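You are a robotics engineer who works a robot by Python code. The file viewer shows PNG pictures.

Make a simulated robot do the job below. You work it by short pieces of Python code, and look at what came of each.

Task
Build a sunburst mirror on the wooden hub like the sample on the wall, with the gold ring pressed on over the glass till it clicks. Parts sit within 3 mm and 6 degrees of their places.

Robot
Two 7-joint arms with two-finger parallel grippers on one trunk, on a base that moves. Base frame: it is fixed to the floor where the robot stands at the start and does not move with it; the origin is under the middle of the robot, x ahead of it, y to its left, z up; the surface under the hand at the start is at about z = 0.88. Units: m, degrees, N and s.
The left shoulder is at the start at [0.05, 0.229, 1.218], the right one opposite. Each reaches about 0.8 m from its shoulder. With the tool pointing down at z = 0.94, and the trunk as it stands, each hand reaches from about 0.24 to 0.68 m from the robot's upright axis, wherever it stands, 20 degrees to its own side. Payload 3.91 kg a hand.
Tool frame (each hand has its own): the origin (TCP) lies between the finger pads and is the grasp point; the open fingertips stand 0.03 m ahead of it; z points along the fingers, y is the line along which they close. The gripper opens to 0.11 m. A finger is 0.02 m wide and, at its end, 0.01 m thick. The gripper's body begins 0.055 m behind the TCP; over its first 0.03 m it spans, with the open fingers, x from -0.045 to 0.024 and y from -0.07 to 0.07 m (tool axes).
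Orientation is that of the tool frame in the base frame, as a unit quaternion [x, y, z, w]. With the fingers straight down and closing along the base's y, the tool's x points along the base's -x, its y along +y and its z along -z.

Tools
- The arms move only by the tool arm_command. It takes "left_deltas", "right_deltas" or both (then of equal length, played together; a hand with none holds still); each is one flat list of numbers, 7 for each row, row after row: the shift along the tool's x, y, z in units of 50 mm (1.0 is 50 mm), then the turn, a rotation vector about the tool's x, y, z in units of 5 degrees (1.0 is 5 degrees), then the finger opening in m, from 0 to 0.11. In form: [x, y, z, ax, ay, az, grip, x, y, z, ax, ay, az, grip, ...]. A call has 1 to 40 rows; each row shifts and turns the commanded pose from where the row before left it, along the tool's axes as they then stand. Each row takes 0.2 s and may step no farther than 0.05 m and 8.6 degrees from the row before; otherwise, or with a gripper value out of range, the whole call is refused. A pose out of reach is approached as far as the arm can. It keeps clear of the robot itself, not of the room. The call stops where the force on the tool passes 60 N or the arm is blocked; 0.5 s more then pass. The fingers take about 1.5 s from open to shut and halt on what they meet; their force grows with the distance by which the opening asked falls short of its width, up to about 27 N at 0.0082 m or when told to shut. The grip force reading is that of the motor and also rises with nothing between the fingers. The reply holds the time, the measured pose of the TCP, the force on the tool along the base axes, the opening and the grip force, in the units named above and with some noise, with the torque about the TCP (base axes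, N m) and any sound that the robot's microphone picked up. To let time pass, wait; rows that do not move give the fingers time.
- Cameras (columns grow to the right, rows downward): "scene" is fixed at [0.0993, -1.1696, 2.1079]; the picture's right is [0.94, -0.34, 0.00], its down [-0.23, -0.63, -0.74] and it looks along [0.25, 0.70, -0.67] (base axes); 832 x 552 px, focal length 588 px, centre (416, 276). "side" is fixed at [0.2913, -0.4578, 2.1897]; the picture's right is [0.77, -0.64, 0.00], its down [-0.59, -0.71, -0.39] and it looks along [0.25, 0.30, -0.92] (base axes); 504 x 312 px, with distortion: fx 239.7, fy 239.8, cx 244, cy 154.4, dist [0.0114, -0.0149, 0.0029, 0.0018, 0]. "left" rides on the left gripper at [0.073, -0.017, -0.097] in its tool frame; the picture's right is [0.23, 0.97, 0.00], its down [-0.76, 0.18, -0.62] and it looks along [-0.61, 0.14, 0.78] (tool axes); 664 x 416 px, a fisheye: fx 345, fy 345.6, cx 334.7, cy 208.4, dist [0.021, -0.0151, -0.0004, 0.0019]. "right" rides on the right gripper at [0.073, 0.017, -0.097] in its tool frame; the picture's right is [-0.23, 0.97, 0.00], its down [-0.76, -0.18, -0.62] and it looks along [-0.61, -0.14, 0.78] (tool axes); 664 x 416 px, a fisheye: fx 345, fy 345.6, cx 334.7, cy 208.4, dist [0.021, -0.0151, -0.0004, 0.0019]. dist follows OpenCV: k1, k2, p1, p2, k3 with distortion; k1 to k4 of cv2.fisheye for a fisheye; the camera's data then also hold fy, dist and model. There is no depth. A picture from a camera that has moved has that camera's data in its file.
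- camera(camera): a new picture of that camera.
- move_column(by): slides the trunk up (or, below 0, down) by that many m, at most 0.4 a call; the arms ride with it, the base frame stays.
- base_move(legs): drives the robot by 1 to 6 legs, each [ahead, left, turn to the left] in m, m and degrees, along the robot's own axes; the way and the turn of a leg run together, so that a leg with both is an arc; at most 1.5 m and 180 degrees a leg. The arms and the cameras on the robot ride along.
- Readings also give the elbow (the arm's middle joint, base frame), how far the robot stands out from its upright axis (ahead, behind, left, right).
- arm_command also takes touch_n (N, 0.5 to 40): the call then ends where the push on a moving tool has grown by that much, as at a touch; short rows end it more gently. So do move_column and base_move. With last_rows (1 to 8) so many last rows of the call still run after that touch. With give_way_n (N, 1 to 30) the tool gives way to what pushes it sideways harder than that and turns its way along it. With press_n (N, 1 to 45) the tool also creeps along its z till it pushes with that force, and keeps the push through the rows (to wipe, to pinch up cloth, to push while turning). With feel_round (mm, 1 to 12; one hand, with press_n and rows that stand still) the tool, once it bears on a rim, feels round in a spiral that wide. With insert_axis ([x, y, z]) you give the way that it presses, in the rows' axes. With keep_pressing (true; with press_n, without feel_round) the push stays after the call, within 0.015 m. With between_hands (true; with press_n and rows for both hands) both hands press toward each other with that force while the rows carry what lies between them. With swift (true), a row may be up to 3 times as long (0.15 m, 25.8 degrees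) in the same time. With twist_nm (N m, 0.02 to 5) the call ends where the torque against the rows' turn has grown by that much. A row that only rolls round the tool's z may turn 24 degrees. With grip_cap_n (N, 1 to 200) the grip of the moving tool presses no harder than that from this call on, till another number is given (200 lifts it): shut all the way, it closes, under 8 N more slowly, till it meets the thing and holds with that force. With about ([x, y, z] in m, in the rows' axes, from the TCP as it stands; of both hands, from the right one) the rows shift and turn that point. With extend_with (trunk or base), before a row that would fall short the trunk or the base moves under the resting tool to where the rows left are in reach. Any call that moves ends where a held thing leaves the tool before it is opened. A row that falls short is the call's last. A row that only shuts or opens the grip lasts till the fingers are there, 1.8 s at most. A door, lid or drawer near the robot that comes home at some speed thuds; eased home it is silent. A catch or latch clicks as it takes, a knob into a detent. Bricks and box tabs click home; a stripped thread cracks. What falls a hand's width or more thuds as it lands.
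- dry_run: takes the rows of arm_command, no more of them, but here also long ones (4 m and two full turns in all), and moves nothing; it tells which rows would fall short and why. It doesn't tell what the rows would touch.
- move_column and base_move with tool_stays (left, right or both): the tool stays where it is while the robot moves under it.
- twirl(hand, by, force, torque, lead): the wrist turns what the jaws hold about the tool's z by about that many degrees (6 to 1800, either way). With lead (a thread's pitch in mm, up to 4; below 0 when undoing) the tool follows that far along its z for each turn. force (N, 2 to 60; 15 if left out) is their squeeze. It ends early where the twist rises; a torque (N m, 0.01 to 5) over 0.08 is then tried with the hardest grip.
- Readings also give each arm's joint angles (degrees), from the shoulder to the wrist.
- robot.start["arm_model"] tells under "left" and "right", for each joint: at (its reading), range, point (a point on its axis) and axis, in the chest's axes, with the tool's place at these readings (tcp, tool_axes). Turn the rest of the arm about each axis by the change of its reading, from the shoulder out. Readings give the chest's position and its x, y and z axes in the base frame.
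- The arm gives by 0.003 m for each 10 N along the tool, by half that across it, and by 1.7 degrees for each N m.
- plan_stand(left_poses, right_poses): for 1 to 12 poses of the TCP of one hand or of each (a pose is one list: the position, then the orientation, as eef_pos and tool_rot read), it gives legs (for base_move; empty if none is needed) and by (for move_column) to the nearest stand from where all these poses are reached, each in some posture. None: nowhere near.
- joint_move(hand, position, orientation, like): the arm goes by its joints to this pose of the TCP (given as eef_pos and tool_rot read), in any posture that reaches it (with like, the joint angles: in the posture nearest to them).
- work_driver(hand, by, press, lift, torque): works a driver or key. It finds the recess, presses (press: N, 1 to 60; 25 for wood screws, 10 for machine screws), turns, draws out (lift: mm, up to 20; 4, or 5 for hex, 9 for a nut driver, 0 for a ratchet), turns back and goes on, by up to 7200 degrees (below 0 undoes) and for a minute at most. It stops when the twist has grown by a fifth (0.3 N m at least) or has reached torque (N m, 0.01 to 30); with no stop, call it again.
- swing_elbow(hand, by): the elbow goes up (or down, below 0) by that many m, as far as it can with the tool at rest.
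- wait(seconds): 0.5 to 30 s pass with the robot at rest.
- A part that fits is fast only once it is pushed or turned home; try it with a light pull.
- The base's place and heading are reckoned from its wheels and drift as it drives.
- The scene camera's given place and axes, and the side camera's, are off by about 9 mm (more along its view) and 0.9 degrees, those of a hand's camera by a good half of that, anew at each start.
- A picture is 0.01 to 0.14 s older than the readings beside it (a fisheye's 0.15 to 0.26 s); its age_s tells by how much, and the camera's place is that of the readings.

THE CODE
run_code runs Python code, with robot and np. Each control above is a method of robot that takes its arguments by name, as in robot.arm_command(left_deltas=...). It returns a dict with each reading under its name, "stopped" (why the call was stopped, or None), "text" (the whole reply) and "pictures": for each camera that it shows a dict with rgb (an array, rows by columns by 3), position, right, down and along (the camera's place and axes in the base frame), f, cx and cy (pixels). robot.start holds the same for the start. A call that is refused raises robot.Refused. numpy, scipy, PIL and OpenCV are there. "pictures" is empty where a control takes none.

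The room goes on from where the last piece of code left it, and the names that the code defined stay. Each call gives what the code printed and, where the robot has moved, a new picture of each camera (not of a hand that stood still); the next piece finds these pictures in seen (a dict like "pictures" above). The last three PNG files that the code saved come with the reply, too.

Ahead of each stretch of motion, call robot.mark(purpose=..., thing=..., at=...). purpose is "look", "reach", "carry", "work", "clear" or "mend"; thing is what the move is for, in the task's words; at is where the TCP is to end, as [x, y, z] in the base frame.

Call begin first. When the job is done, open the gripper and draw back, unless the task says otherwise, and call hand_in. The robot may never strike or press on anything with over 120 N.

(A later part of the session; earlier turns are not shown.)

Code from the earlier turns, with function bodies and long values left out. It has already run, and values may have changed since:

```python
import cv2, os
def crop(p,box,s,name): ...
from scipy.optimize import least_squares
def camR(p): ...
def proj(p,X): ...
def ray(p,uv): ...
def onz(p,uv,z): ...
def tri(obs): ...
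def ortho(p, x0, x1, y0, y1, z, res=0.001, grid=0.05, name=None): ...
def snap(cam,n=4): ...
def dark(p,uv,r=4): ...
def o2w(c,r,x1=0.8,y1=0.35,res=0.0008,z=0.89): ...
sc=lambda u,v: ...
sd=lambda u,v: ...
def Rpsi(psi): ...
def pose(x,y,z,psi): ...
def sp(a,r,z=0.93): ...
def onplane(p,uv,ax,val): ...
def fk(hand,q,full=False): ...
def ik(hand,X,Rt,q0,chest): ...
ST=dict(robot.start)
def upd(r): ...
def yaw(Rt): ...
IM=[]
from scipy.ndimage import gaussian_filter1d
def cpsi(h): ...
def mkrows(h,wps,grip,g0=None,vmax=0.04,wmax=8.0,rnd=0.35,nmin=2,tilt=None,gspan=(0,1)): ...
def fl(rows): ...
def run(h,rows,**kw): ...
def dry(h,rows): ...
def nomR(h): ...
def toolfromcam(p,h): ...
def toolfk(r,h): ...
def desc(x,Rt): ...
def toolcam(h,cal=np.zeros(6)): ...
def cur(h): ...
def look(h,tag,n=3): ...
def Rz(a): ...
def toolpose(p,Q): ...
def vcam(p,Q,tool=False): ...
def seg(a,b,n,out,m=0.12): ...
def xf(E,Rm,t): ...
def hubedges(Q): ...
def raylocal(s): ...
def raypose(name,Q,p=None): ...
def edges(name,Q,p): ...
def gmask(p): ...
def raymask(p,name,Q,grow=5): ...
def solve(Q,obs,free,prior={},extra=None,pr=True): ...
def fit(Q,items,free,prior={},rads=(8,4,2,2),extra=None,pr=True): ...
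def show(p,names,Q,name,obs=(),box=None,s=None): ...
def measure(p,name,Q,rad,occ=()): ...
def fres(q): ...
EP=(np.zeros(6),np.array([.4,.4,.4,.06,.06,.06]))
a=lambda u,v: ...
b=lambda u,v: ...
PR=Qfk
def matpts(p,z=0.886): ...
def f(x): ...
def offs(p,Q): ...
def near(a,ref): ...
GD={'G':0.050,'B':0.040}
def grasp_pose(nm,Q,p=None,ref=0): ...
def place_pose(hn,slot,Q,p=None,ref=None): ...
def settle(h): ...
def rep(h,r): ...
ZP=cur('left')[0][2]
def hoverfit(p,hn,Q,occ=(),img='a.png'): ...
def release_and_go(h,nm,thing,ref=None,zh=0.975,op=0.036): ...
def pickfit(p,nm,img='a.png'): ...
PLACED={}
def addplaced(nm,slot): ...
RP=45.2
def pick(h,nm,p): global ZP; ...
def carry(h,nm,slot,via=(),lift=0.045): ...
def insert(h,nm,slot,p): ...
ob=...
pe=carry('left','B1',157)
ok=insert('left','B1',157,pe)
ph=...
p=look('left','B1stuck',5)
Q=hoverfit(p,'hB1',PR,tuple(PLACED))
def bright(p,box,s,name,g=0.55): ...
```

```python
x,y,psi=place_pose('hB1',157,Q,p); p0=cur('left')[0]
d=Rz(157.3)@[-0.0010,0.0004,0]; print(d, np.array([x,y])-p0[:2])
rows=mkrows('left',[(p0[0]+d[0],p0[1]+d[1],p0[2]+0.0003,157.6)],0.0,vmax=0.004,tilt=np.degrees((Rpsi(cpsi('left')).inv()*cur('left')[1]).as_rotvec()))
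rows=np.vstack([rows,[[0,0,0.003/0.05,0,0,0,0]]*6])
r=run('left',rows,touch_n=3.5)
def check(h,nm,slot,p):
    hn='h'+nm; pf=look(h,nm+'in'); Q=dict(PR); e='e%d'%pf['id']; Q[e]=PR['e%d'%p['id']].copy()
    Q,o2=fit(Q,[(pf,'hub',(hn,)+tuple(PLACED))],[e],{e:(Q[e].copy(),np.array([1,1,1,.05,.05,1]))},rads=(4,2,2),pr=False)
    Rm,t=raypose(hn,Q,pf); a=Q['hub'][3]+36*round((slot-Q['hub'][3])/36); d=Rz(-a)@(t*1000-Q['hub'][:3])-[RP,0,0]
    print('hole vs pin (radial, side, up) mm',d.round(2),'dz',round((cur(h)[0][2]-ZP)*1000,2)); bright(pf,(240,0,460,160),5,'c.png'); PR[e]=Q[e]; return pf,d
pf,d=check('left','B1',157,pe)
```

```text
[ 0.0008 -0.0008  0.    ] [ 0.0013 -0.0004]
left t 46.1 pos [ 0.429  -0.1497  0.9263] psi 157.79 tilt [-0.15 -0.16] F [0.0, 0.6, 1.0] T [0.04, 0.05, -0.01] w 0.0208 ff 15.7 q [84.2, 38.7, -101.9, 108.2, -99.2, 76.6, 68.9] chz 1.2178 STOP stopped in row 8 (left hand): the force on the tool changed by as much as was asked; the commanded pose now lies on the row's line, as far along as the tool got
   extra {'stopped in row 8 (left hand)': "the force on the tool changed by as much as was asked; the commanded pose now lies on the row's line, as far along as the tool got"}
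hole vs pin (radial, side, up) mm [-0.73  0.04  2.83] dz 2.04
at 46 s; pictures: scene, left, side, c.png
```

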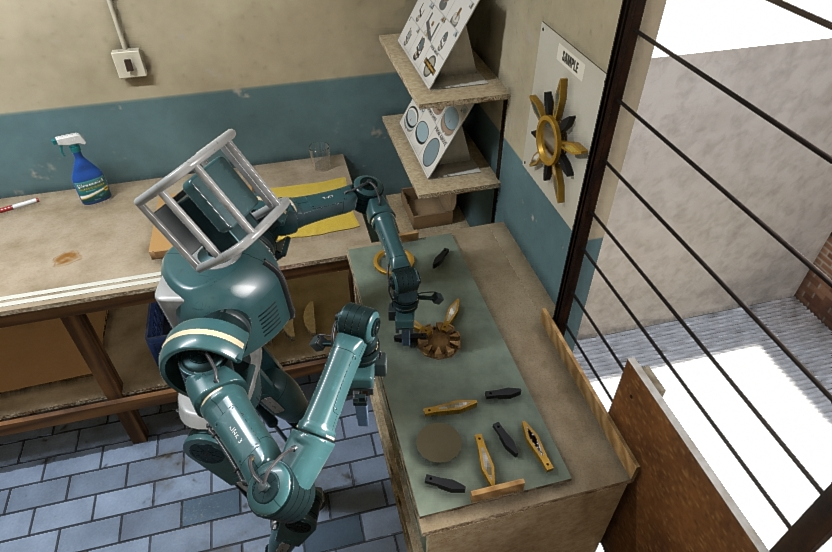

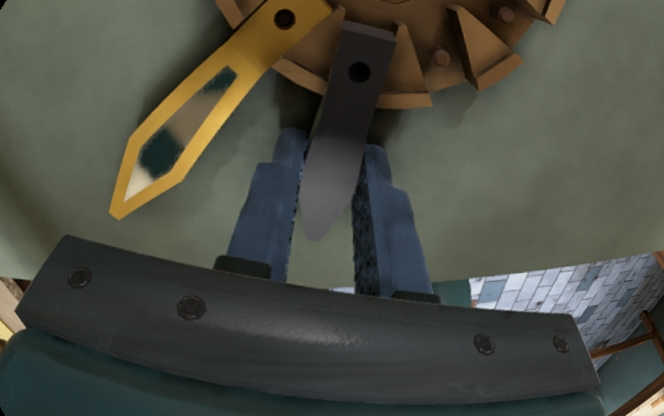

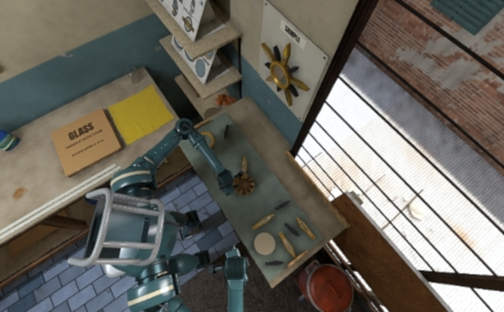

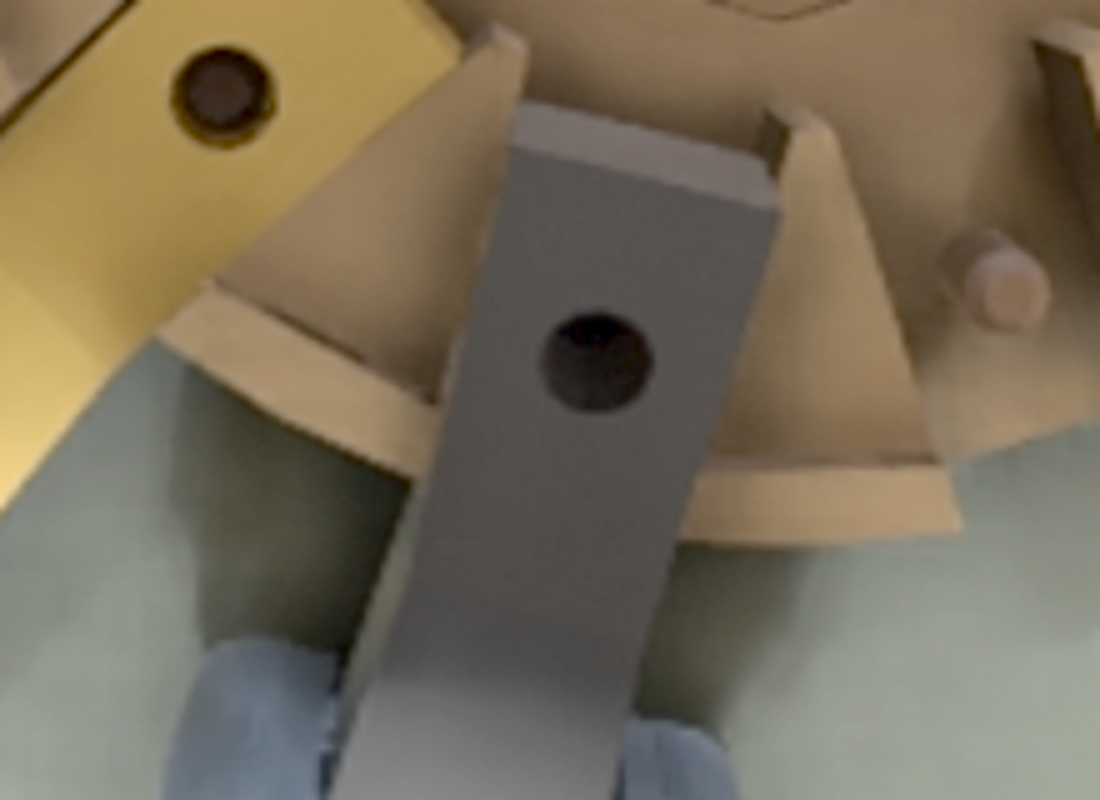

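```python
def cp(u,v,box=(240,0),s=5): return np.array([u/s+box[0]-.5,v/s+box[1]-.5])
bright(pf,(285,190,355,255),10,'a.png',0.8); bright(pe,(285,190,355,255),10,'b.png',0.8); bright(pf,(325,10,410,115),9,'c.png',0.4)
s=PR['bs']
mp=np.array([[-s[0],-8,0],[-s[0],8,0],[-s[0],-8,-11.6],[-s[0],8,-11.6],[0,0,0],[s[5],0,0]])
for p,uv in ((pe,[cp(447,133,(270,0),6),cp(750,208,(270,0),6),cp(447,102,(270,0),6),cp(722,170,(270,0),6),cp(542,383,(270,0),6),(312.5,243.3)]),(pf,[cp(510,147),cp(780,207),cp(520,98),cp(760,155),cp(597,361),(313.3,239.6)])):
    def f(x):
        q=dict(PR); q['hB1']=x; Rm,t=raypose('hB1',q,p); R0,t0=raypose('hB1',PR,p); piv=np.array([0.0487,0,-0.008])
        return np.r_[((proj(vcam(p,q),mp/1000@Rm.T+t)-uv)/0.4).ravel(),(Rm@piv+t-R0@piv-t0)*1000/0.5]
    so=least_squares(f,PR['hB1']); q=dict(PR); q['hB1']=so.x; Rm,t=raypose('hB1',q,p); print(so.x.round(2),so.fun.round(1))
    a=PR['hub'][3]+144
    for nm,L_ in (('hole top',[0,0,0]),('hole bottom',[0,0,-11.6]),('root bottom',[-12.4,0,-11.6]),('step bottom',[18.2,0,-17.5]),('tip bottom',[78,0,-17.5])):
        print(nm,(Rz(-a)@(Rm@L_+t*1000-PR['hub'][:3])-[RP,0,0]).round(2))
```

```text
[-43.55  -0.01 -15.85   0.4   -0.31   0.25] [-0.1 -2.3  1.2 -1.1 -1.2  0.4  0.3  1.3 -0.4  1.9  0.  -0.2 -1.3 -0.2 -1.1]
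hole top [ 0.32  1.05 19.88]
hole bottom [0.4  1.13 8.28]
root bottom [-12.     1.14   8.2 ]
step bottom [18.63  1.14  2.49]
tip bottom [78.43  1.07  2.86]
[-42.32  -0.32 -10.44   0.91   6.02   0.56] [ 0.5 -2.7  1.   0.6 -2.2 -0.1  0.7  1.5 -0.7  0.9  0.4 -0.2 -1.6 -0.4 -0.9]
hole top [ 1.03 -0.28  7.43]
hole bottom [-0.18 -0.15 -4.11]
root bottom [-12.51  -0.42  -2.83]
step bottom [ 17.31   0.32 -11.86]
tip bottom [ 76.77   1.65 -18.05]
at 46 s; pictures: a.png, b.png, c.png
```

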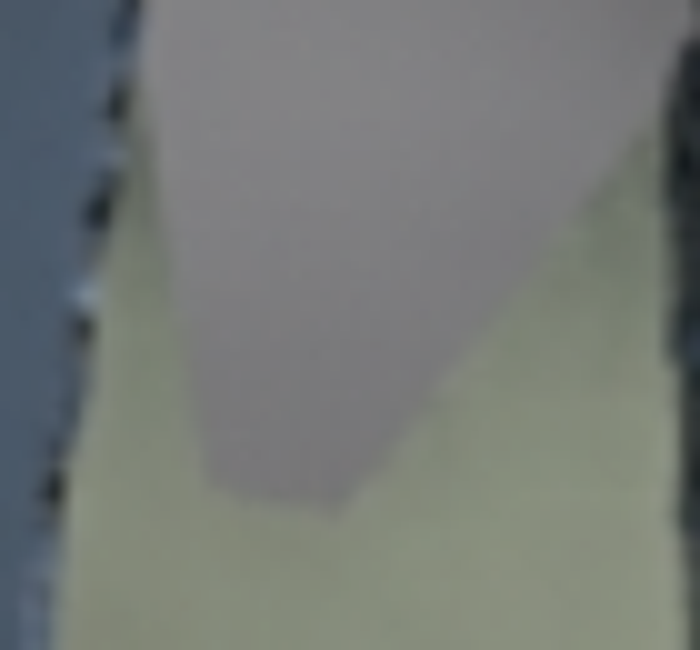

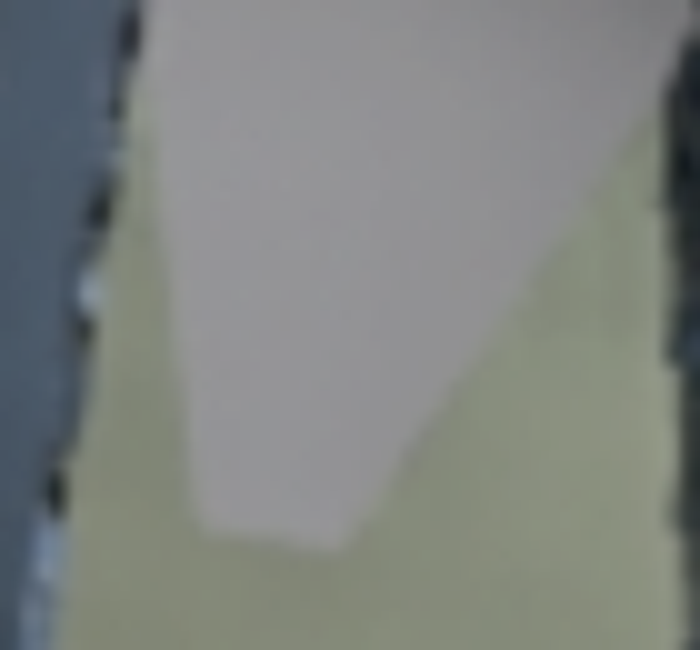

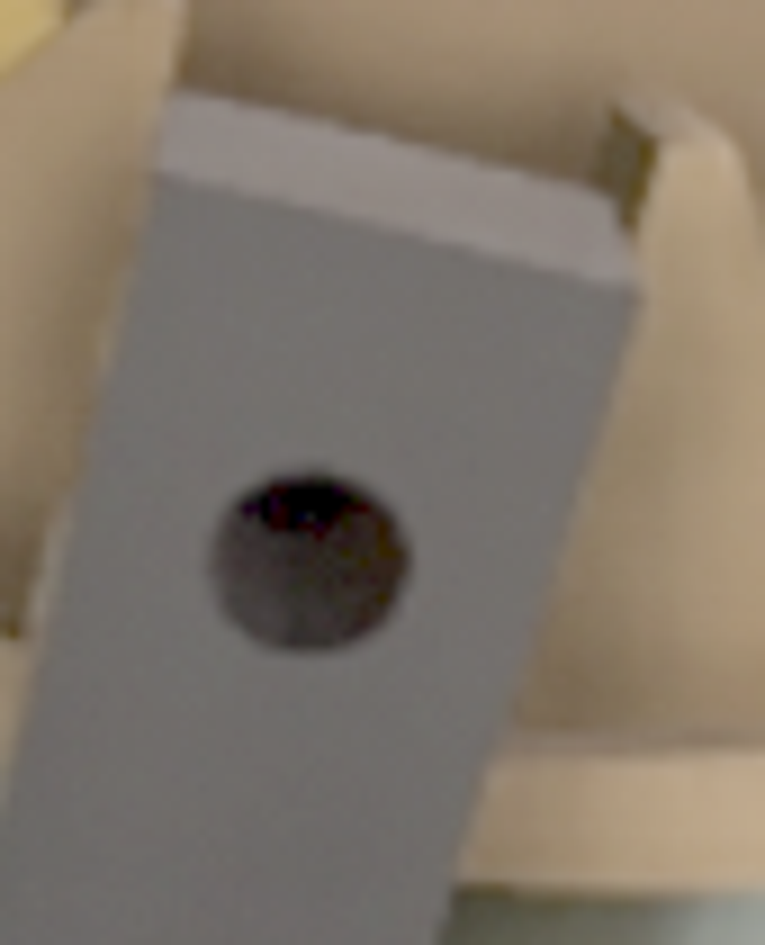

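```python
r=run('left',[[0,0,0.0015/0.05,0,0,0,0]]*3,touch_n=6)
pf,d=check('left','B1',157,pe)
```

```text
left t 47.4 pos [ 0.4294 -0.1503  0.9255] psi 157.74 tilt [-0.04 -0.22] F [0.2, 1.3, -0.6] T [0.02, 0.0, 0.0] w 0.0208 ff 15.9 q [84.1, 38.6, -101.9, 108.1, -99.4, 76.5, 68.9] chz 1.2178 STOP stopped in row 3 (left hand): the force on the tool changed by as much as was asked; the commanded pose now lies on the row's line, as far along as the tool got
   extra {'stopped in row 3 (left hand)': "the force on the tool changed by as much as was asked; the commanded pose now lies on the row's line, as far along as the tool got"}
hole vs pin (radial, side, up) mm [-0.68  0.13  1.67] dz 1.26
at 47 s; pictures: scene, side, c.png
```

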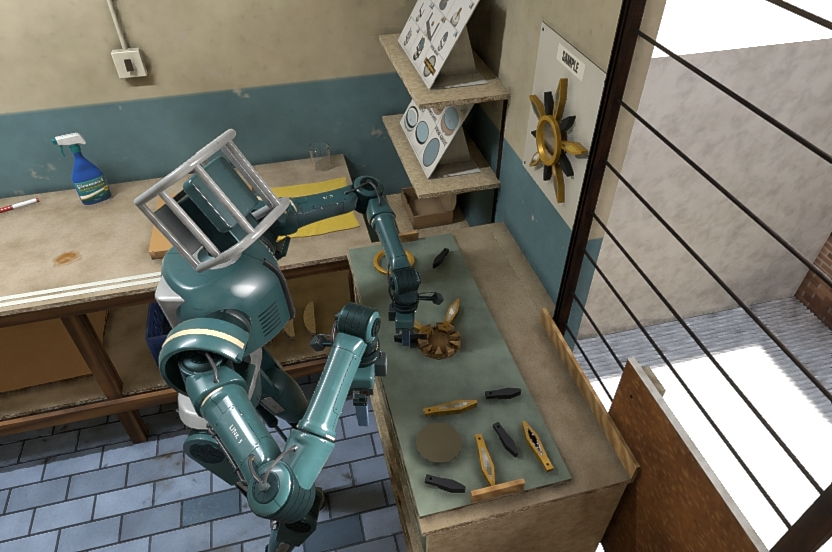

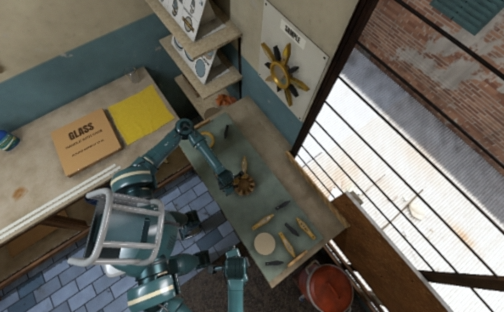

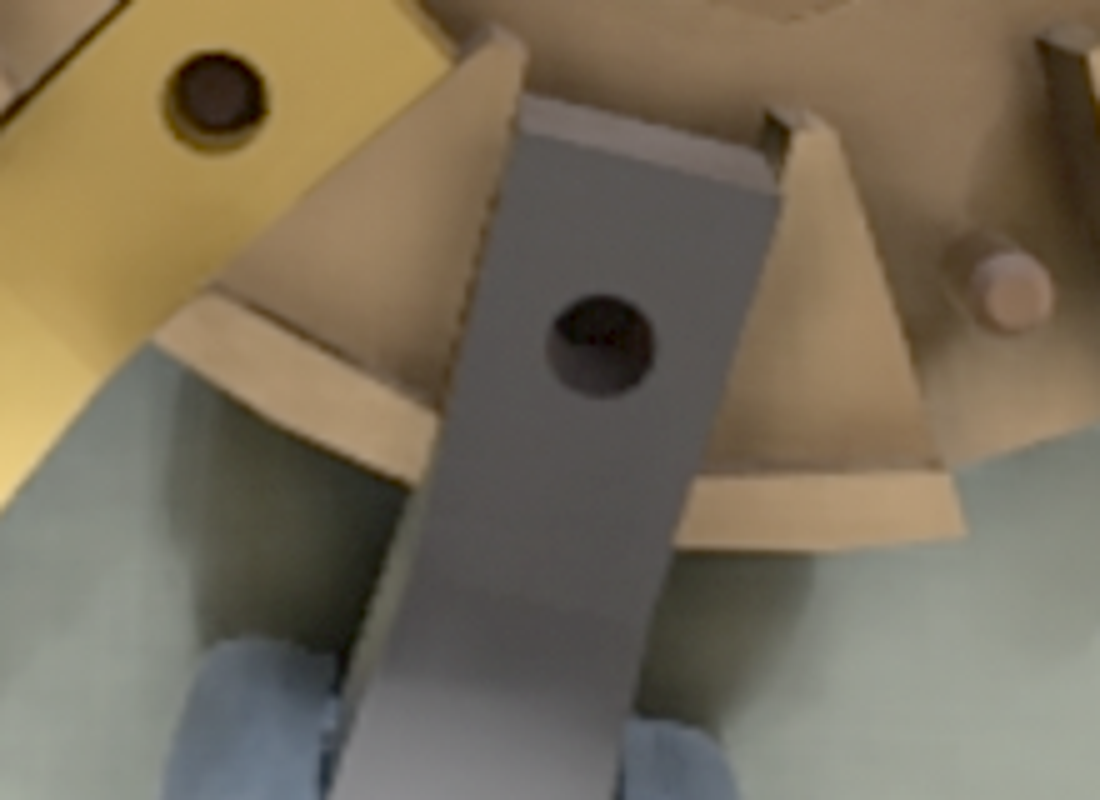

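```python
def cornerfit(p,hn,slot,uv):
    def f(x):
        q=dict(PR); q[hn]=x; Rm,t=raypose(hn,q,p); R0,t0=raypose(hn,PR,p); piv=np.array([0.0487,0,-0.008])
        return np.r_[((proj(vcam(p,q),mp[:len(uv)]/1000@Rm.T+t)-uv)/0.4).ravel(),(Rm@piv+t-R0@piv-t0)*1000/0.5]
    so=least_squares(f,PR[hn]); q=dict(PR); q[hn]=so.x; Rm,t=raypose(hn,q,p); print(so.x.round(2),so.fun.round(1))
    a=PR['hub'][3]+36*round((slot-PR['hub'][3])/36); out={}
    for nm,L_ in (('hole top',[0,0,0]),('hole bottom',[0,0,-11.6]),('root bottom',[-12.4,0,-11.6]),('step bottom',[18.2,0,-17.5]),('tip bottom',[78,0,-17.5])):
        out[nm]=Rz(-a)@(Rm@L_+t*1000-PR['hub'][:3])-[RP,0,0]; print(nm,out[nm].round(2))
    return out
o=cornerfit(pf,'hB1',157,[cp(518,131),cp(781,195),cp(525,93),cp(763,150),cp(601,346)])
if o['hole bottom'][2]<-5.5 and np.hypot(*o['hole bottom'][:2])<1.2:
    p0=cur('left')[0]; robot.mark(purpose='clear',thing='black ray in the hub',at=[float(p0[0]),float(p0[1]),0.965])
    run('left',[[0,0,0,0,0,0,0.033]]); pr=look('left','released'); bright(pr,(240,0,460,160),5,'c.png')
```

```text
[-42.84  -0.08 -12.24   0.75   4.05   1.27] [-0.1 -1.7  1.3 -0.3 -1.3 -0.4  0.3  1.3 -0.5  1.  -1.5 -0.9 -1.2]
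hole top [0.56 0.05 4.46]
hole bottom [-0.27  0.33 -7.11]
root bottom [-12.63   0.1   -6.22]
step bottom [ 17.46   0.82 -14.29]
tip bottom [ 77.1    1.93 -18.55]
left t 47.9 pos [ 0.4294 -0.1503  0.9255] psi 157.74 tilt [-0.04 -0.22] F [0.16, -0.13, -0.01] T [0.06, 0.0, -0.01] w 0.0327 ff 0.0 q [84.1, 38.6, -101.9, 108.1, -99.4, 76.5, 68.9] chz 1.2178
at 48 s; pictures: scene, left, side, c.png
```

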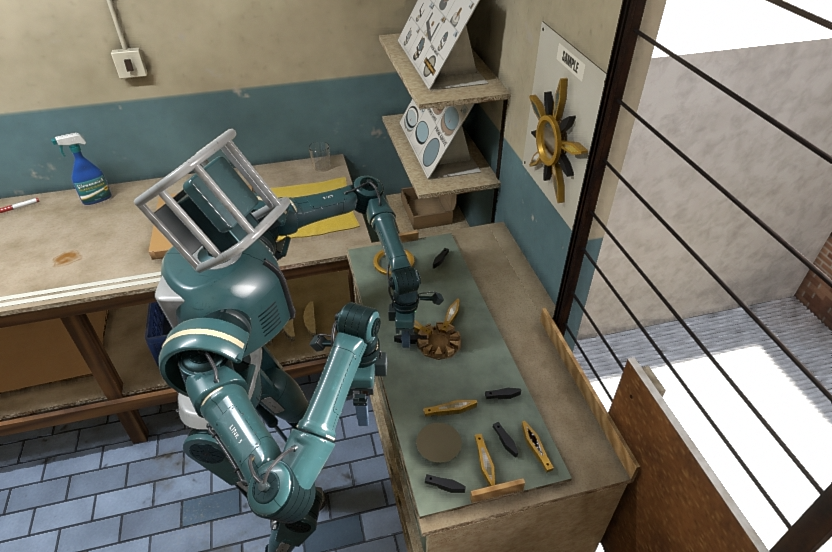

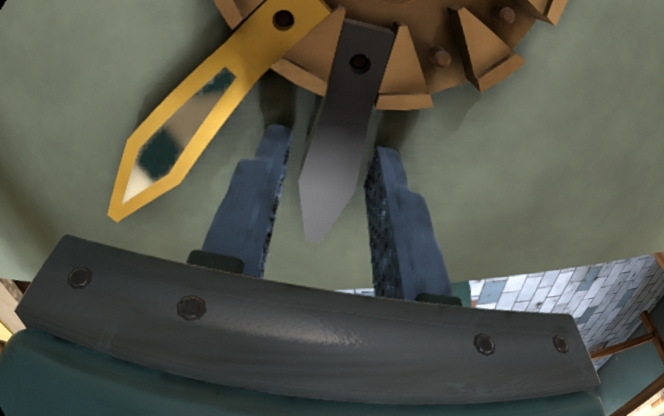

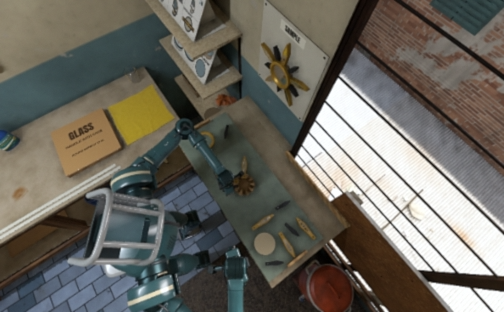

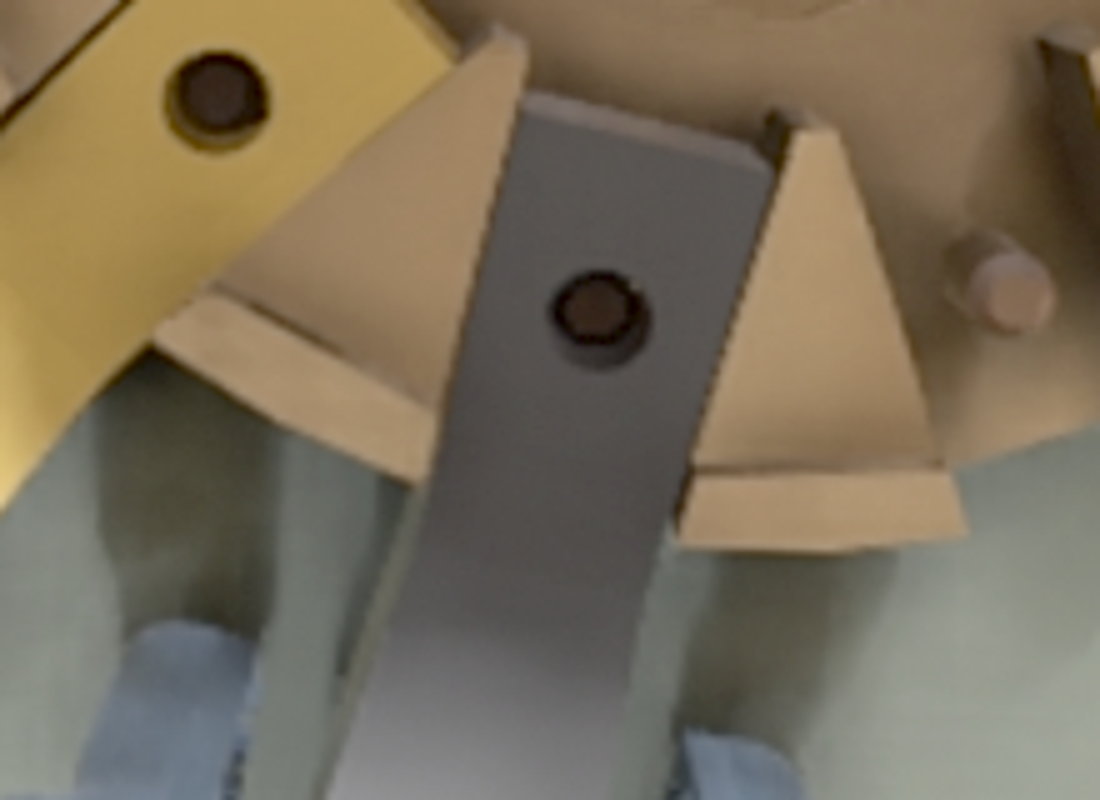

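```python
addplaced('B1',157)
def go_next(h,nm,thing,ref=None,zh=0.975,op=0.034):
    p0=cur(h)[0]; ps=cpsi(h); g=grasp_pose(nm,PR,None,ps if ref is None else ref)
    robot.mark(purpose='reach',thing=thing,at=[float(v) for v in g[:3]])
    rows=mkrows(h,[(p0[0],p0[1],zh-0.005,ps),(g[0],g[1],zh,g[3])],0.05,g0=op,gspan=(0.3,0.6),wmax=8.3)
    d=dry(h,rows); assert 'every row is in reach' in d['text']
    r=run(h,rows); assert not r['stopped']; settle(h)
    return look(h,nm+'h')
GD['B']=0.037
ph=go_next('left','B2','far black ray on the left',221,op=0.033); Q=pickfit(ph,'B2'); print(PR['B2'])
```

```text
dry 12 every row is in reach
left t 50.8 pos [0.6368 0.1358 0.9749] psi 220.70 tilt [-0.38  0.21] F [-0.4, -0.4, -0.5] T [-0.02, -0.01, -0.02] w 0.05 ff 0.1 q [87.3, 61.2, -96.1, 67.8, -88.0, 82.1, 67.3] chz 1.2176  
  B2 [ 663.64  158.49 -139.37] +- [0.19 0.2  0.17]
  e24 [ 0.    0.   -0.13  0.    0.    0.  ] +- [0.46]
  res [(24, 'B2', 65, 0.24)] cost 2.8
[ 663.8896  160.4207 -139.1995]
at 51 s; pictures: scene, left, side, a.png
```

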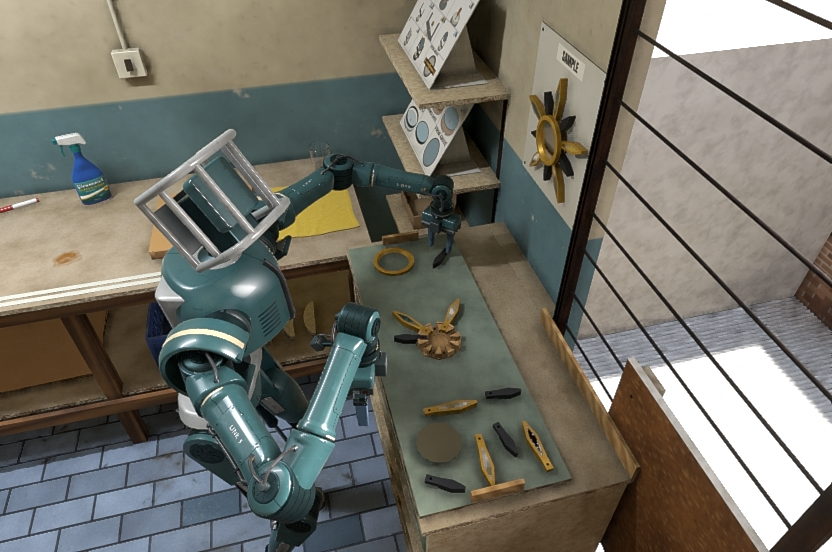

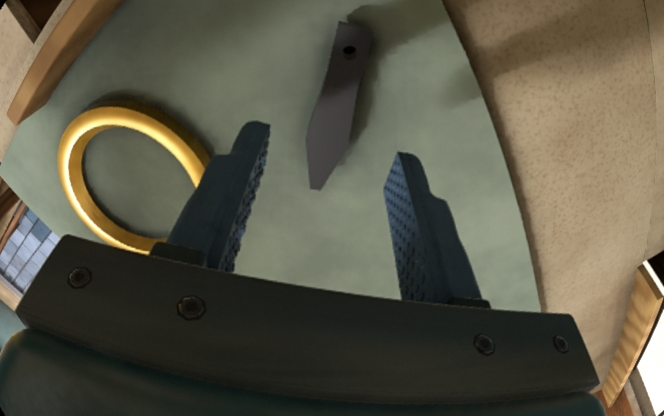

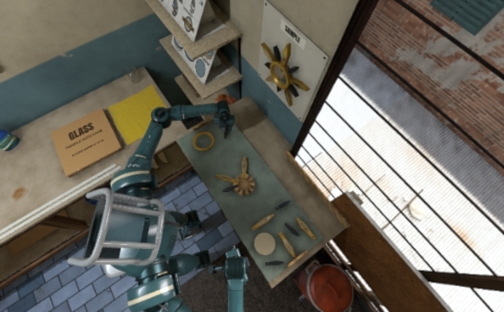

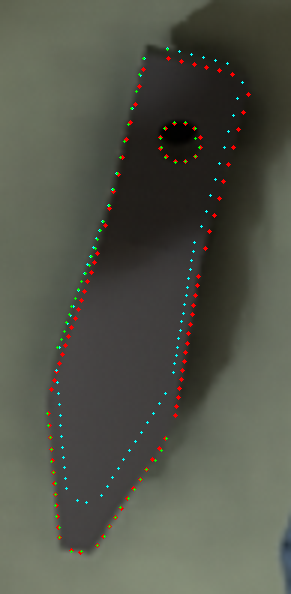

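```python
_meas2=measure
def measure_u(p,name,Q,rad,occ=()):
    v=vcam(p,Q); E,kind=edges(name,Q,p); X=E[:,:3]
    uv=proj(v,X); t=proj(v,X+E[:,3:6]*1e-4)-uv; t/=np.linalg.norm(t,axis=1)[:,None]
    n=t[:,::-1]*[1,-1]; o=proj(v,X+E[:,6:9]*1e-4)-uv; n*=np.sign((n*o).sum(1))[:,None]
    facing=((v['position']-X)*E[:,6:9]).sum(1)>0; ok=(kind<2)|facing
    it=np.where(kind==0)[0]; ib=np.where(kind==2)[0]; wd=np.abs(((uv[ib]-uv[it])*n[it]).sum(1))
    ok[it[facing[it]&(wd<3)&(wd>0.4)]]=False; ok[ib[wd<3]]=False
    M=gmask(p); Hh,Ww=M.shape; ok&=(uv[:,0]>3)&(uv[:,0]<Ww-4)&(uv[:,1]>2)&(uv[:,1]<Hh-3)
    ui=np.clip(uv.round().astype(int),0,[Ww-1,Hh-1]); ok&=~M[ui[:,1],ui[:,0]]
    f=np.log(p['rgb'].astype(np.float32)+15); s=np.arange(-rad-0.75,rad+0.76,0.25); prof=0
    for dt in (-1,0,1):
        q=(uv[:,None,:]+s[None,:,None]*n[:,None,:]+dt*t[:,None,:]).astype(np.float32)
        prof=prof+cv2.remap(f,q[...,0].copy(),q[...,1].copy(),cv2.INTER_CUBIC,borderMode=cv2.BORDER_REPLICATE)/3
    lin=np.exp(prof); g=np.linalg.norm(gaussian_filter1d(lin,2.0,axis=1,order=1,mode='nearest')/lin.mean(1,keepdims=True),axis=2)*4/1.7
    j=np.argmax(g*np.exp(-0.5*(s/(rad*1.2))**2),1); ok&=(j>1)&(j<len(s)-2); j=np.clip(j,1,len(s)-2); ii=np.arange(len(X))
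    a,b,c=g[ii,j-1],g[ii,j],g[ii,j+1]; ok&=b>0.03
    off=s[j]+0.25*np.clip(0.5*(a-c)/np.minimum(a-2*b+c,-1e-9),-1,1); i=np.where(ok)[0]
    return dict(p=p,name=name,i=i,uv=(uv+n*off[:,None])[i],n=n[i],w=np.where(kind[i]==2,0.5,1.0)*np.clip(b[i]/0.08,0.3,1))
def measure(p,name,Q,rad,occ=()):
    if 'B' in name and rad<=3: return measure_u(p,name,Q,rad,occ)
    return _meas2(p,name,Q,rad,occ)
for i in (17,18,20):
    q,ob=fit(PR,[(IM[i],'hB1')],['hB1'],{'hB1':(PR['hB1'].copy(),np.array([3,2,1,2,.4,.4]))},rads=(3,2,1.5))
q,ob=fit(PR,[(IM[17],'hB1'),(IM[18],'hB1')],['hB1','bs'],{'hB1':(np.array([-44,0,-15.6,0,0,0]),np.array([3,2,.2,2,.2,.4])),'bs':(PR['bs'],np.array([.3,.1,.5,.5,.2,.4,.3,.1,.3,.3]))},rads=(3,2,1.5)); PR['bs']=q['bs']
Q=pickfit(ph,'B2'); PR['B2']=Q['B2']; PR['e%d'%ph['id']]=Q['e%d'%ph['id']]
def pick(h,nm,p):
    global ZP
    g=grasp_pose(nm,PR,p,cpsi(h)); g[2]=0.9232-offs(p,PR)[0][2]; op=0.042 if nm[0]=='G' else 0.038
    rows=mkrows(h,[(g[0],g[1],0.948,g[3]),g],op,g0=0.05,vmax=0.02)
    rows=np.vstack([rows,[0,0,0,0,0,0,op],[0,0,0,0,0,0,0.0]])
    r=run(h,rows,grip_cap_n=200); assert not r['stopped']
    pc=look(h,nm+'closed'); hn='h'+nm; ZP=cur(h)[0][2]
    Q=dict(PR); Q[hn]=np.array([-GD[nm[0]]*1000,0,908.3-(ZP+offs(p,PR)[0][2])*1000,0,0,0])
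    Q,ob=fit(Q,[(pc,hn)],[hn],{hn:(Q[hn].copy(),np.array([3,2,1,2,.4,.4]))},rads=(10,6,3,2,1.5)); show(pc,[hn],Q,'b.png',ob,s=3)
    PR[hn]=Q[hn]; assert 0.015<ST[h+'_gripper_width']<0.03
    return pc
pick('left','B2',ph); pe=carry('left','B2',85)
```

```text
hB1 [-44.29  -0.05 -14.56   0.02  -0.     0.02] +- [0.17 0.1  0.49 0.11 0.31 0.38]
  res [(17, 'hB1', 71, 0.18)] cost 8.1
  hB1 [-43.63   0.01 -15.01  -0.05   0.03  -0.02] +- [0.11 0.11 0.48 0.14 0.3  0.38]
  res [(18, 'hB1', 69, 0.18)] cost 4.5
  hB1 [-43.3   -0.03 -14.99   0.06   0.38  -0.  ] +- [0.12 0.12 0.53 0.15 0.32 0.38]
  res [(20, 'hB1', 68, 0.36)] cost 7.0
  hB1 [-43.75   0.07 -15.52  -0.01  -0.1   -0.09] +- [0.09 0.06 0.19 0.08 0.17 0.37]
  bs [12.17  8.07 18.15 48.73 11.18 78.65  3.08  3.29 17.52 11.61] +- [0.11 0.05 0.46 0.44 0.14 0.28 0.13 0.05 0.3  0.3 ]
  res [(17, 'hB1', 67, 0.11), (18, 'hB1', 71, 0.19)] cost 6.7
  B2 [ 663.6   158.59 -139.25] +- [0.12 0.15 0.14]
  e24 [0.   0.   0.14 0.   0.   0.  ] +- [0.41]
  res [(24, 'B2', 71, 0.2)] cost 3.0
left t 53.3 pos [0.636  0.1346 0.9234] psi 220.54 tilt [0.11 0.05] F [0.29, -0.04, -0.2] T [0.0, 0.01, 0.01] w 0.0203 ff 27.6 q [83.1, 59.6, -99.5, 65.8, -86.9, 74.4, 66.7] chz 1.2167  
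  hB2 [-36.67  -0.51 -15.07   0.65   0.03  -0.05] +- [0.2  0.11 0.51 0.12 0.3  0.38]
  res [(25, 'hB2', 54, 0.2)] cost 3.3
dry 20 every row is in reach
left t 57.8 pos [ 0.5185 -0.1025  0.9435] psi 85.16 tilt [0.11 0.04] F [0.5, -0.3, -0.3] T [0.02, 0.01, 0.01] w 0.0203 ff 27.5 q [86.4, 44.0, -100.1, 95.1, -93.9, 77.7, -23.0] chz 1.2171  
left t 58.3 pos [ 0.5184 -0.1027  0.9435] psi 85.07 tilt [0.01 0.12] F [-0.25, -0.04, -0.49] T [-0.01, -0.03, 0.0] w 0.0203 ff 27.4 q [86.4, 43.9, -100.1, 95.0, -93.8, 77.8, -23.1] chz 1.2171  
  hB2 [-36.65  -0.52 -15.09   0.66   0.06  -0.08] +- [0.1  0.07 0.25 0.1  0.19 0.29]
  res [(26, 'hB2', 61, 0.15)] cost 2.0
  e26 [-0.18 -0.88 -0.28  0.   -0.   -0.03] +- [1.16 0.2  0.29 0.05 0.05 0.82]
  res [(26, 'hub', 27, 0.15)] cost 1.4
target [ 0.5186 -0.1021 84.6596] corr mm [0.209  0.6352] -0.41525692927072555
at 58 s; pictures: scene, left, side, b.png, a.png
```

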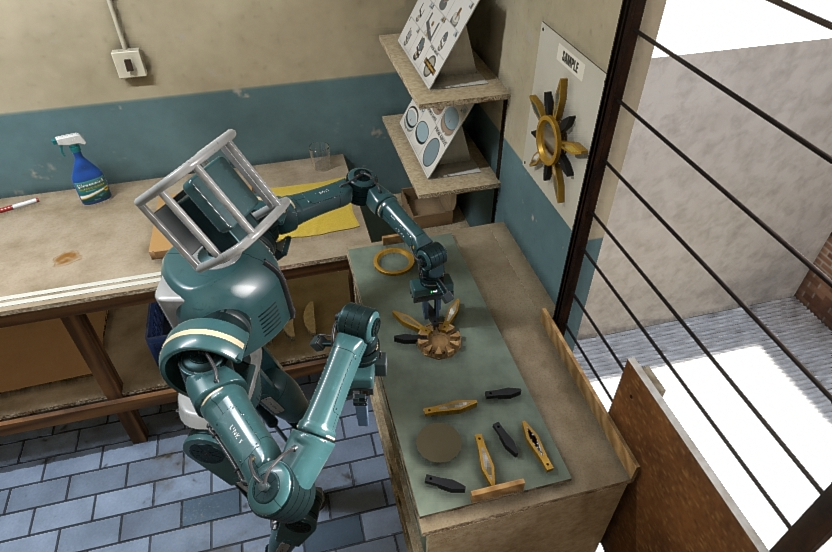

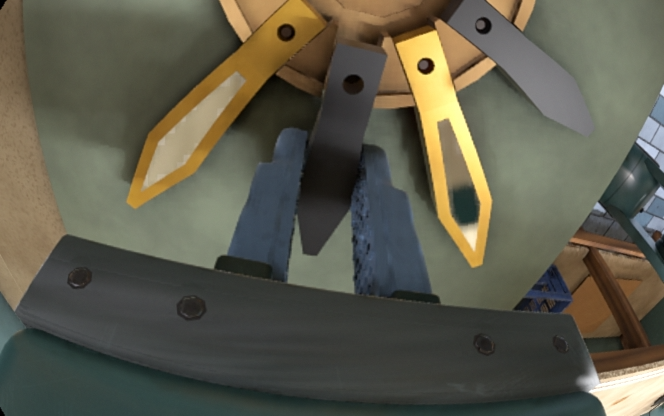

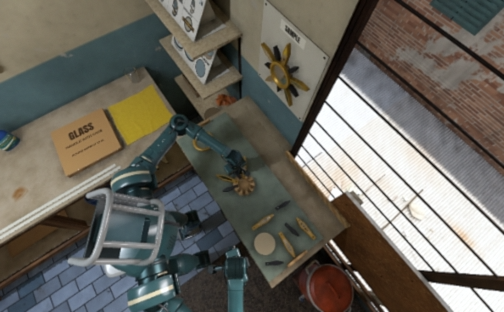

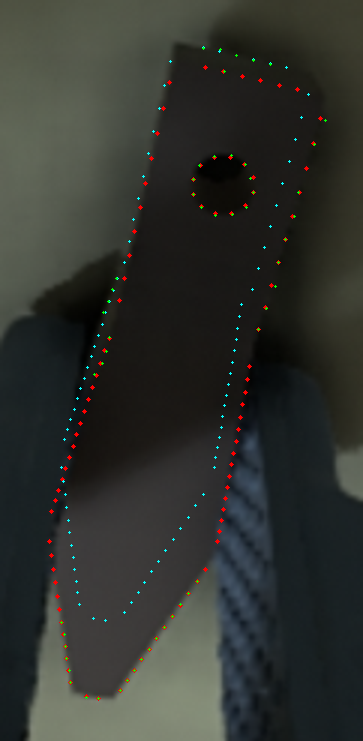

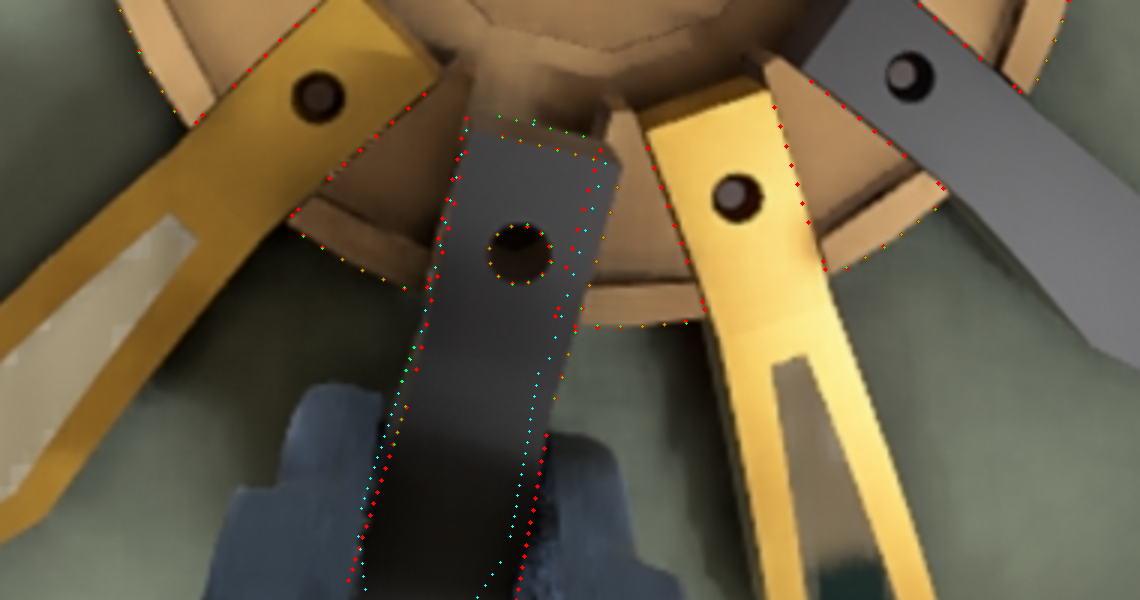

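```python
c3=lambda u,v:cp(u,v,(180,0),3)
def pinres(q,p,L_,sg=0.4):
    hb=q['hub']; an=np.radians([hb[3]+36*round((s-hb[3])/36) for s,_ in L_]); r,z=q['pin']
    return ((proj(vcam(p,q),np.c_[hb[0]+r*np.cos(an),hb[1]+r*np.sin(an),np.full(len(an),hb[2]+z)]/1000)-[u for _,u in L_])/sg).ravel()
PR['pin']=np.array([45.2,-5.])
PV=[(IM[8],[(85,c3(772,97))]),(IM[13],[(157,c3(762,101))]),(IM[18],[(193,c3(738,133)),(229,c3(912,14))]),(IM[22],[(193,cp(1016,298))]),(pe,[(49,c3(320,97)),(121,c3(733,193)),(157,c3(903,75))])]
E6=(np.zeros(6),np.array([2,2,.5,.05,.05,1]))
q,ob=fit(PR,[(pe,'hub',('hB2',)+tuple(PLACED))],['e26','pin'],{'e26':E6},(2,2),lambda q:np.concatenate([pinres(q,*a) for a in PV])); print(np.concatenate([pinres(q,*a) for a in PV]).round(1),place_pose('hB2',85,q,pe))
PR['pin']=q['pin']; q1=q
def hubfit(p,Q,hn=None,rads=(5,3,2,1.5),pr=True,e0=None):
    e='e%d'%p['id']; Q=dict(Q); Q[e]=np.zeros(6) if e0 is None else e0.copy(); occ=((hn,) if hn else ())+tuple(PLACED)
    Q,o=fit(Q,[(p,'hub',occ)],[e],{e:(Q[e].copy(),np.array([2,2,.7,.05,.05,.4]))},rads=(7,4),pr=False)
    vis=[]
    for nm in PLACED:
        u=proj(vcam(p,Q),raypose(nm,Q)[1])
        if 0<u[0]<664 and u[1]>-5: vis.append(nm)
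    pri={e:E6}; pri.update({nm:(Q[nm].copy(),np.array([.35,.35,.8])) for nm in vis})
    q,o=fit(Q,[(p,'hub',occ)]+[(p,nm,(hn,) if hn else ()) for nm in vis],[e]+vis,pri,rads=rads,pr=pr)
    return q,o
q,ob=hubfit(pe,PR,'hB2'); print(place_pose('hB2',85,q,pe),[PR[k] for k in PLACED]); show(pe,['hub','hB2',*PLACED],q,'a.png',ob,box=(120,0,620,280),s=2);
```

```text
e26 [ 0.33 -0.9  -0.4   0.    0.   -0.34] +- [0.18 0.11 0.2  0.05 0.05 0.14]
  pin [45.23 -3.64] +- [0.12 0.34]
  res [(26, 'hub', 27, 0.18)] cost 15.7
[ 0.1 -1.1  0.6 -1.2  3.2  1.7  0.4  1.4 -1.9  0.4  0.6  0.1 -1.2  0.5 -0.8 -1.5] (np.float64(0.51806918214053), np.float64(-0.10208291758459019), np.float64(84.9649361980326))
  e26 [ 0.42 -1.12  0.21  0.02 -0.   -0.39] +- [0.32 0.12 0.16 0.05 0.05 0.23]
  G2 [ 541.19 -150.82   48.83] +- [0.18 0.18 0.24]
  G1 [ 488.19 -146.22  121.62] +- [0.18 0.16 0.24]
  B1 [ 470.12 -167.2   157.73] +- [0.14 0.2  0.27]
  res [(26, 'hub', 27, 0.28), (26, 'G2', 98, 0.25), (26, 'G1', 108, 0.27), (26, 'B1', 98, 0.11)] cost 22.9
(np.float64(0.5179840281466994), np.float64(-0.10186251867814922), np.float64(85.02135638874515)) [array([ 541.1886, -150.3779,   49.2893]), array([ 488.2976, -145.9383,  121.2893]), array([ 470.0771, -167.1135,  157.2893])]
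at 58 s; pictures: a.png
```

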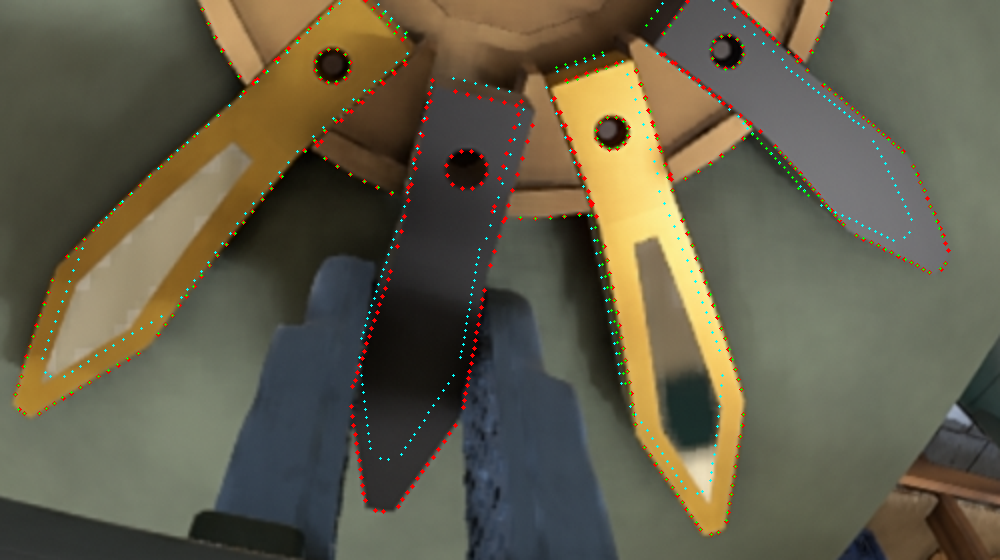

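```python
PR['e26']=0.5*(q['e26']+q1['e26'])
def curtilt(h): return np.degrees((Rpsi(cpsi(h)).inv()*cur(h)[1]).as_rotvec())
def check(h,nm,slot,p):
    hn='h'+nm; pf=look(h,nm+'in'); e='e%d'%pf['id']
    Q,o=hubfit(pf,PR,hn,pr=False,e0=PR['e%d'%p['id']]); PR[e]=Q[e]
    v0=PR[hn].copy(); piv=np.array([GD[nm[0]]+0.01,0,-0.008]); R0,t0=raypose(hn,Q,pf)
    def ex(q):
        Rm,t=raypose(hn,q,pf); return (Rm@piv+t-R0@piv-t0)*1000/0.4
    Q,o1=fit(Q,[(pf,hn)],[hn],{hn:(v0,np.array([3,3,8,2,8,1]))},rads=(3,3,2,1.5),extra=ex,pr=False)
    Rm,t=raypose(hn,Q,pf); a=Q['hub'][3]+36*round((slot-Q['hub'][3])/36); d=Rz(-a)@(t*1000-Q['hub'][:3])-[RP,0,0]
    d2=Rz(-a)@(Rm@[12,0,-11.6]+t*1000-Q['hub'][:3])-[RP,0,0]; dz=(cur(h)[0][2]-ZP)*1000
    print('hole vs pin (radial, side, up) mm',d.round(2),'side at lip',d2[1].round(2),'dz',round(dz,2),'in hand',Q[hn].round(2)); bright(pf,(240,0,460,160),5,'c.png')
    return pf,d,(abs(dz)<2.5 and np.abs(d[:2]).max()<1.2 and d[2]<2.5)
def insert(h,nm,slot,p,bias=(0,0)):
    hn='h'+nm; x,y,psi=place_pose(hn,slot,PR,p); psi=near(psi,cpsi(h)); b=Rz(slot)@[bias[0],bias[1],0]/1000; x+=b[0]; y+=b[1]
    zs=(PR['hub'][2]-PR[hn][2])/1000-offs(p,PR)[0][2]; zs=0.5*(zs+ZP); z0=cur(h)[0][2]; z1=min(zs+0.017,z0+0.0003)
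    rows=mkrows(h,[(x,y,z1,psi)],0.0,vmax=0.004,tilt=curtilt(h)); dn=cur(h)[1].inv().apply([0,0,-1.0])/0.05
    steps=[0.001,0.0015,0.002,0.0025]; rest=z1-(zs-0.0035)-sum(steps); k=max(int(np.ceil(rest/0.0035)),1); steps+=[rest/k]*k
    rows=np.vstack([rows]+[[*(dn*s),0,0,0,0] for s in steps])
    run(h,rows,touch_n=3.5)
    return check(h,nm,slot,p)
pf,d,ok=insert('left','B2',85,pe); print(ok)
```

```text
left t 60.6 pos [ 0.5189 -0.1024  0.935 ] psi 85.09 tilt [0.05 0.11] F [0.0, 0.0, 0.5] T [0.03, 0.0, -0.03] w 0.0203 ff 26.7 q [85.5, 43.7, -100.4, 94.5, -94.5, 76.9, -23.2] chz 1.2171 STOP stopped in row 9 (left hand): the force on the tool changed by as much as was asked; the commanded pose now lies on the row's line, as far along as the tool got
   extra {'stopped in row 9 (left hand)': "the force on the tool changed by as much as was asked; the commanded pose now lies on the row's line, as far along as the tool got"}
hole vs pin (radial, side, up) mm [-0.06 -0.61 12.38] side at lip -0.68 dz 11.59 in hand [-36.48  -0.46 -14.41   0.62   0.93  -0.35]
False
at 61 s; pictures: scene, left, side, c.png
```

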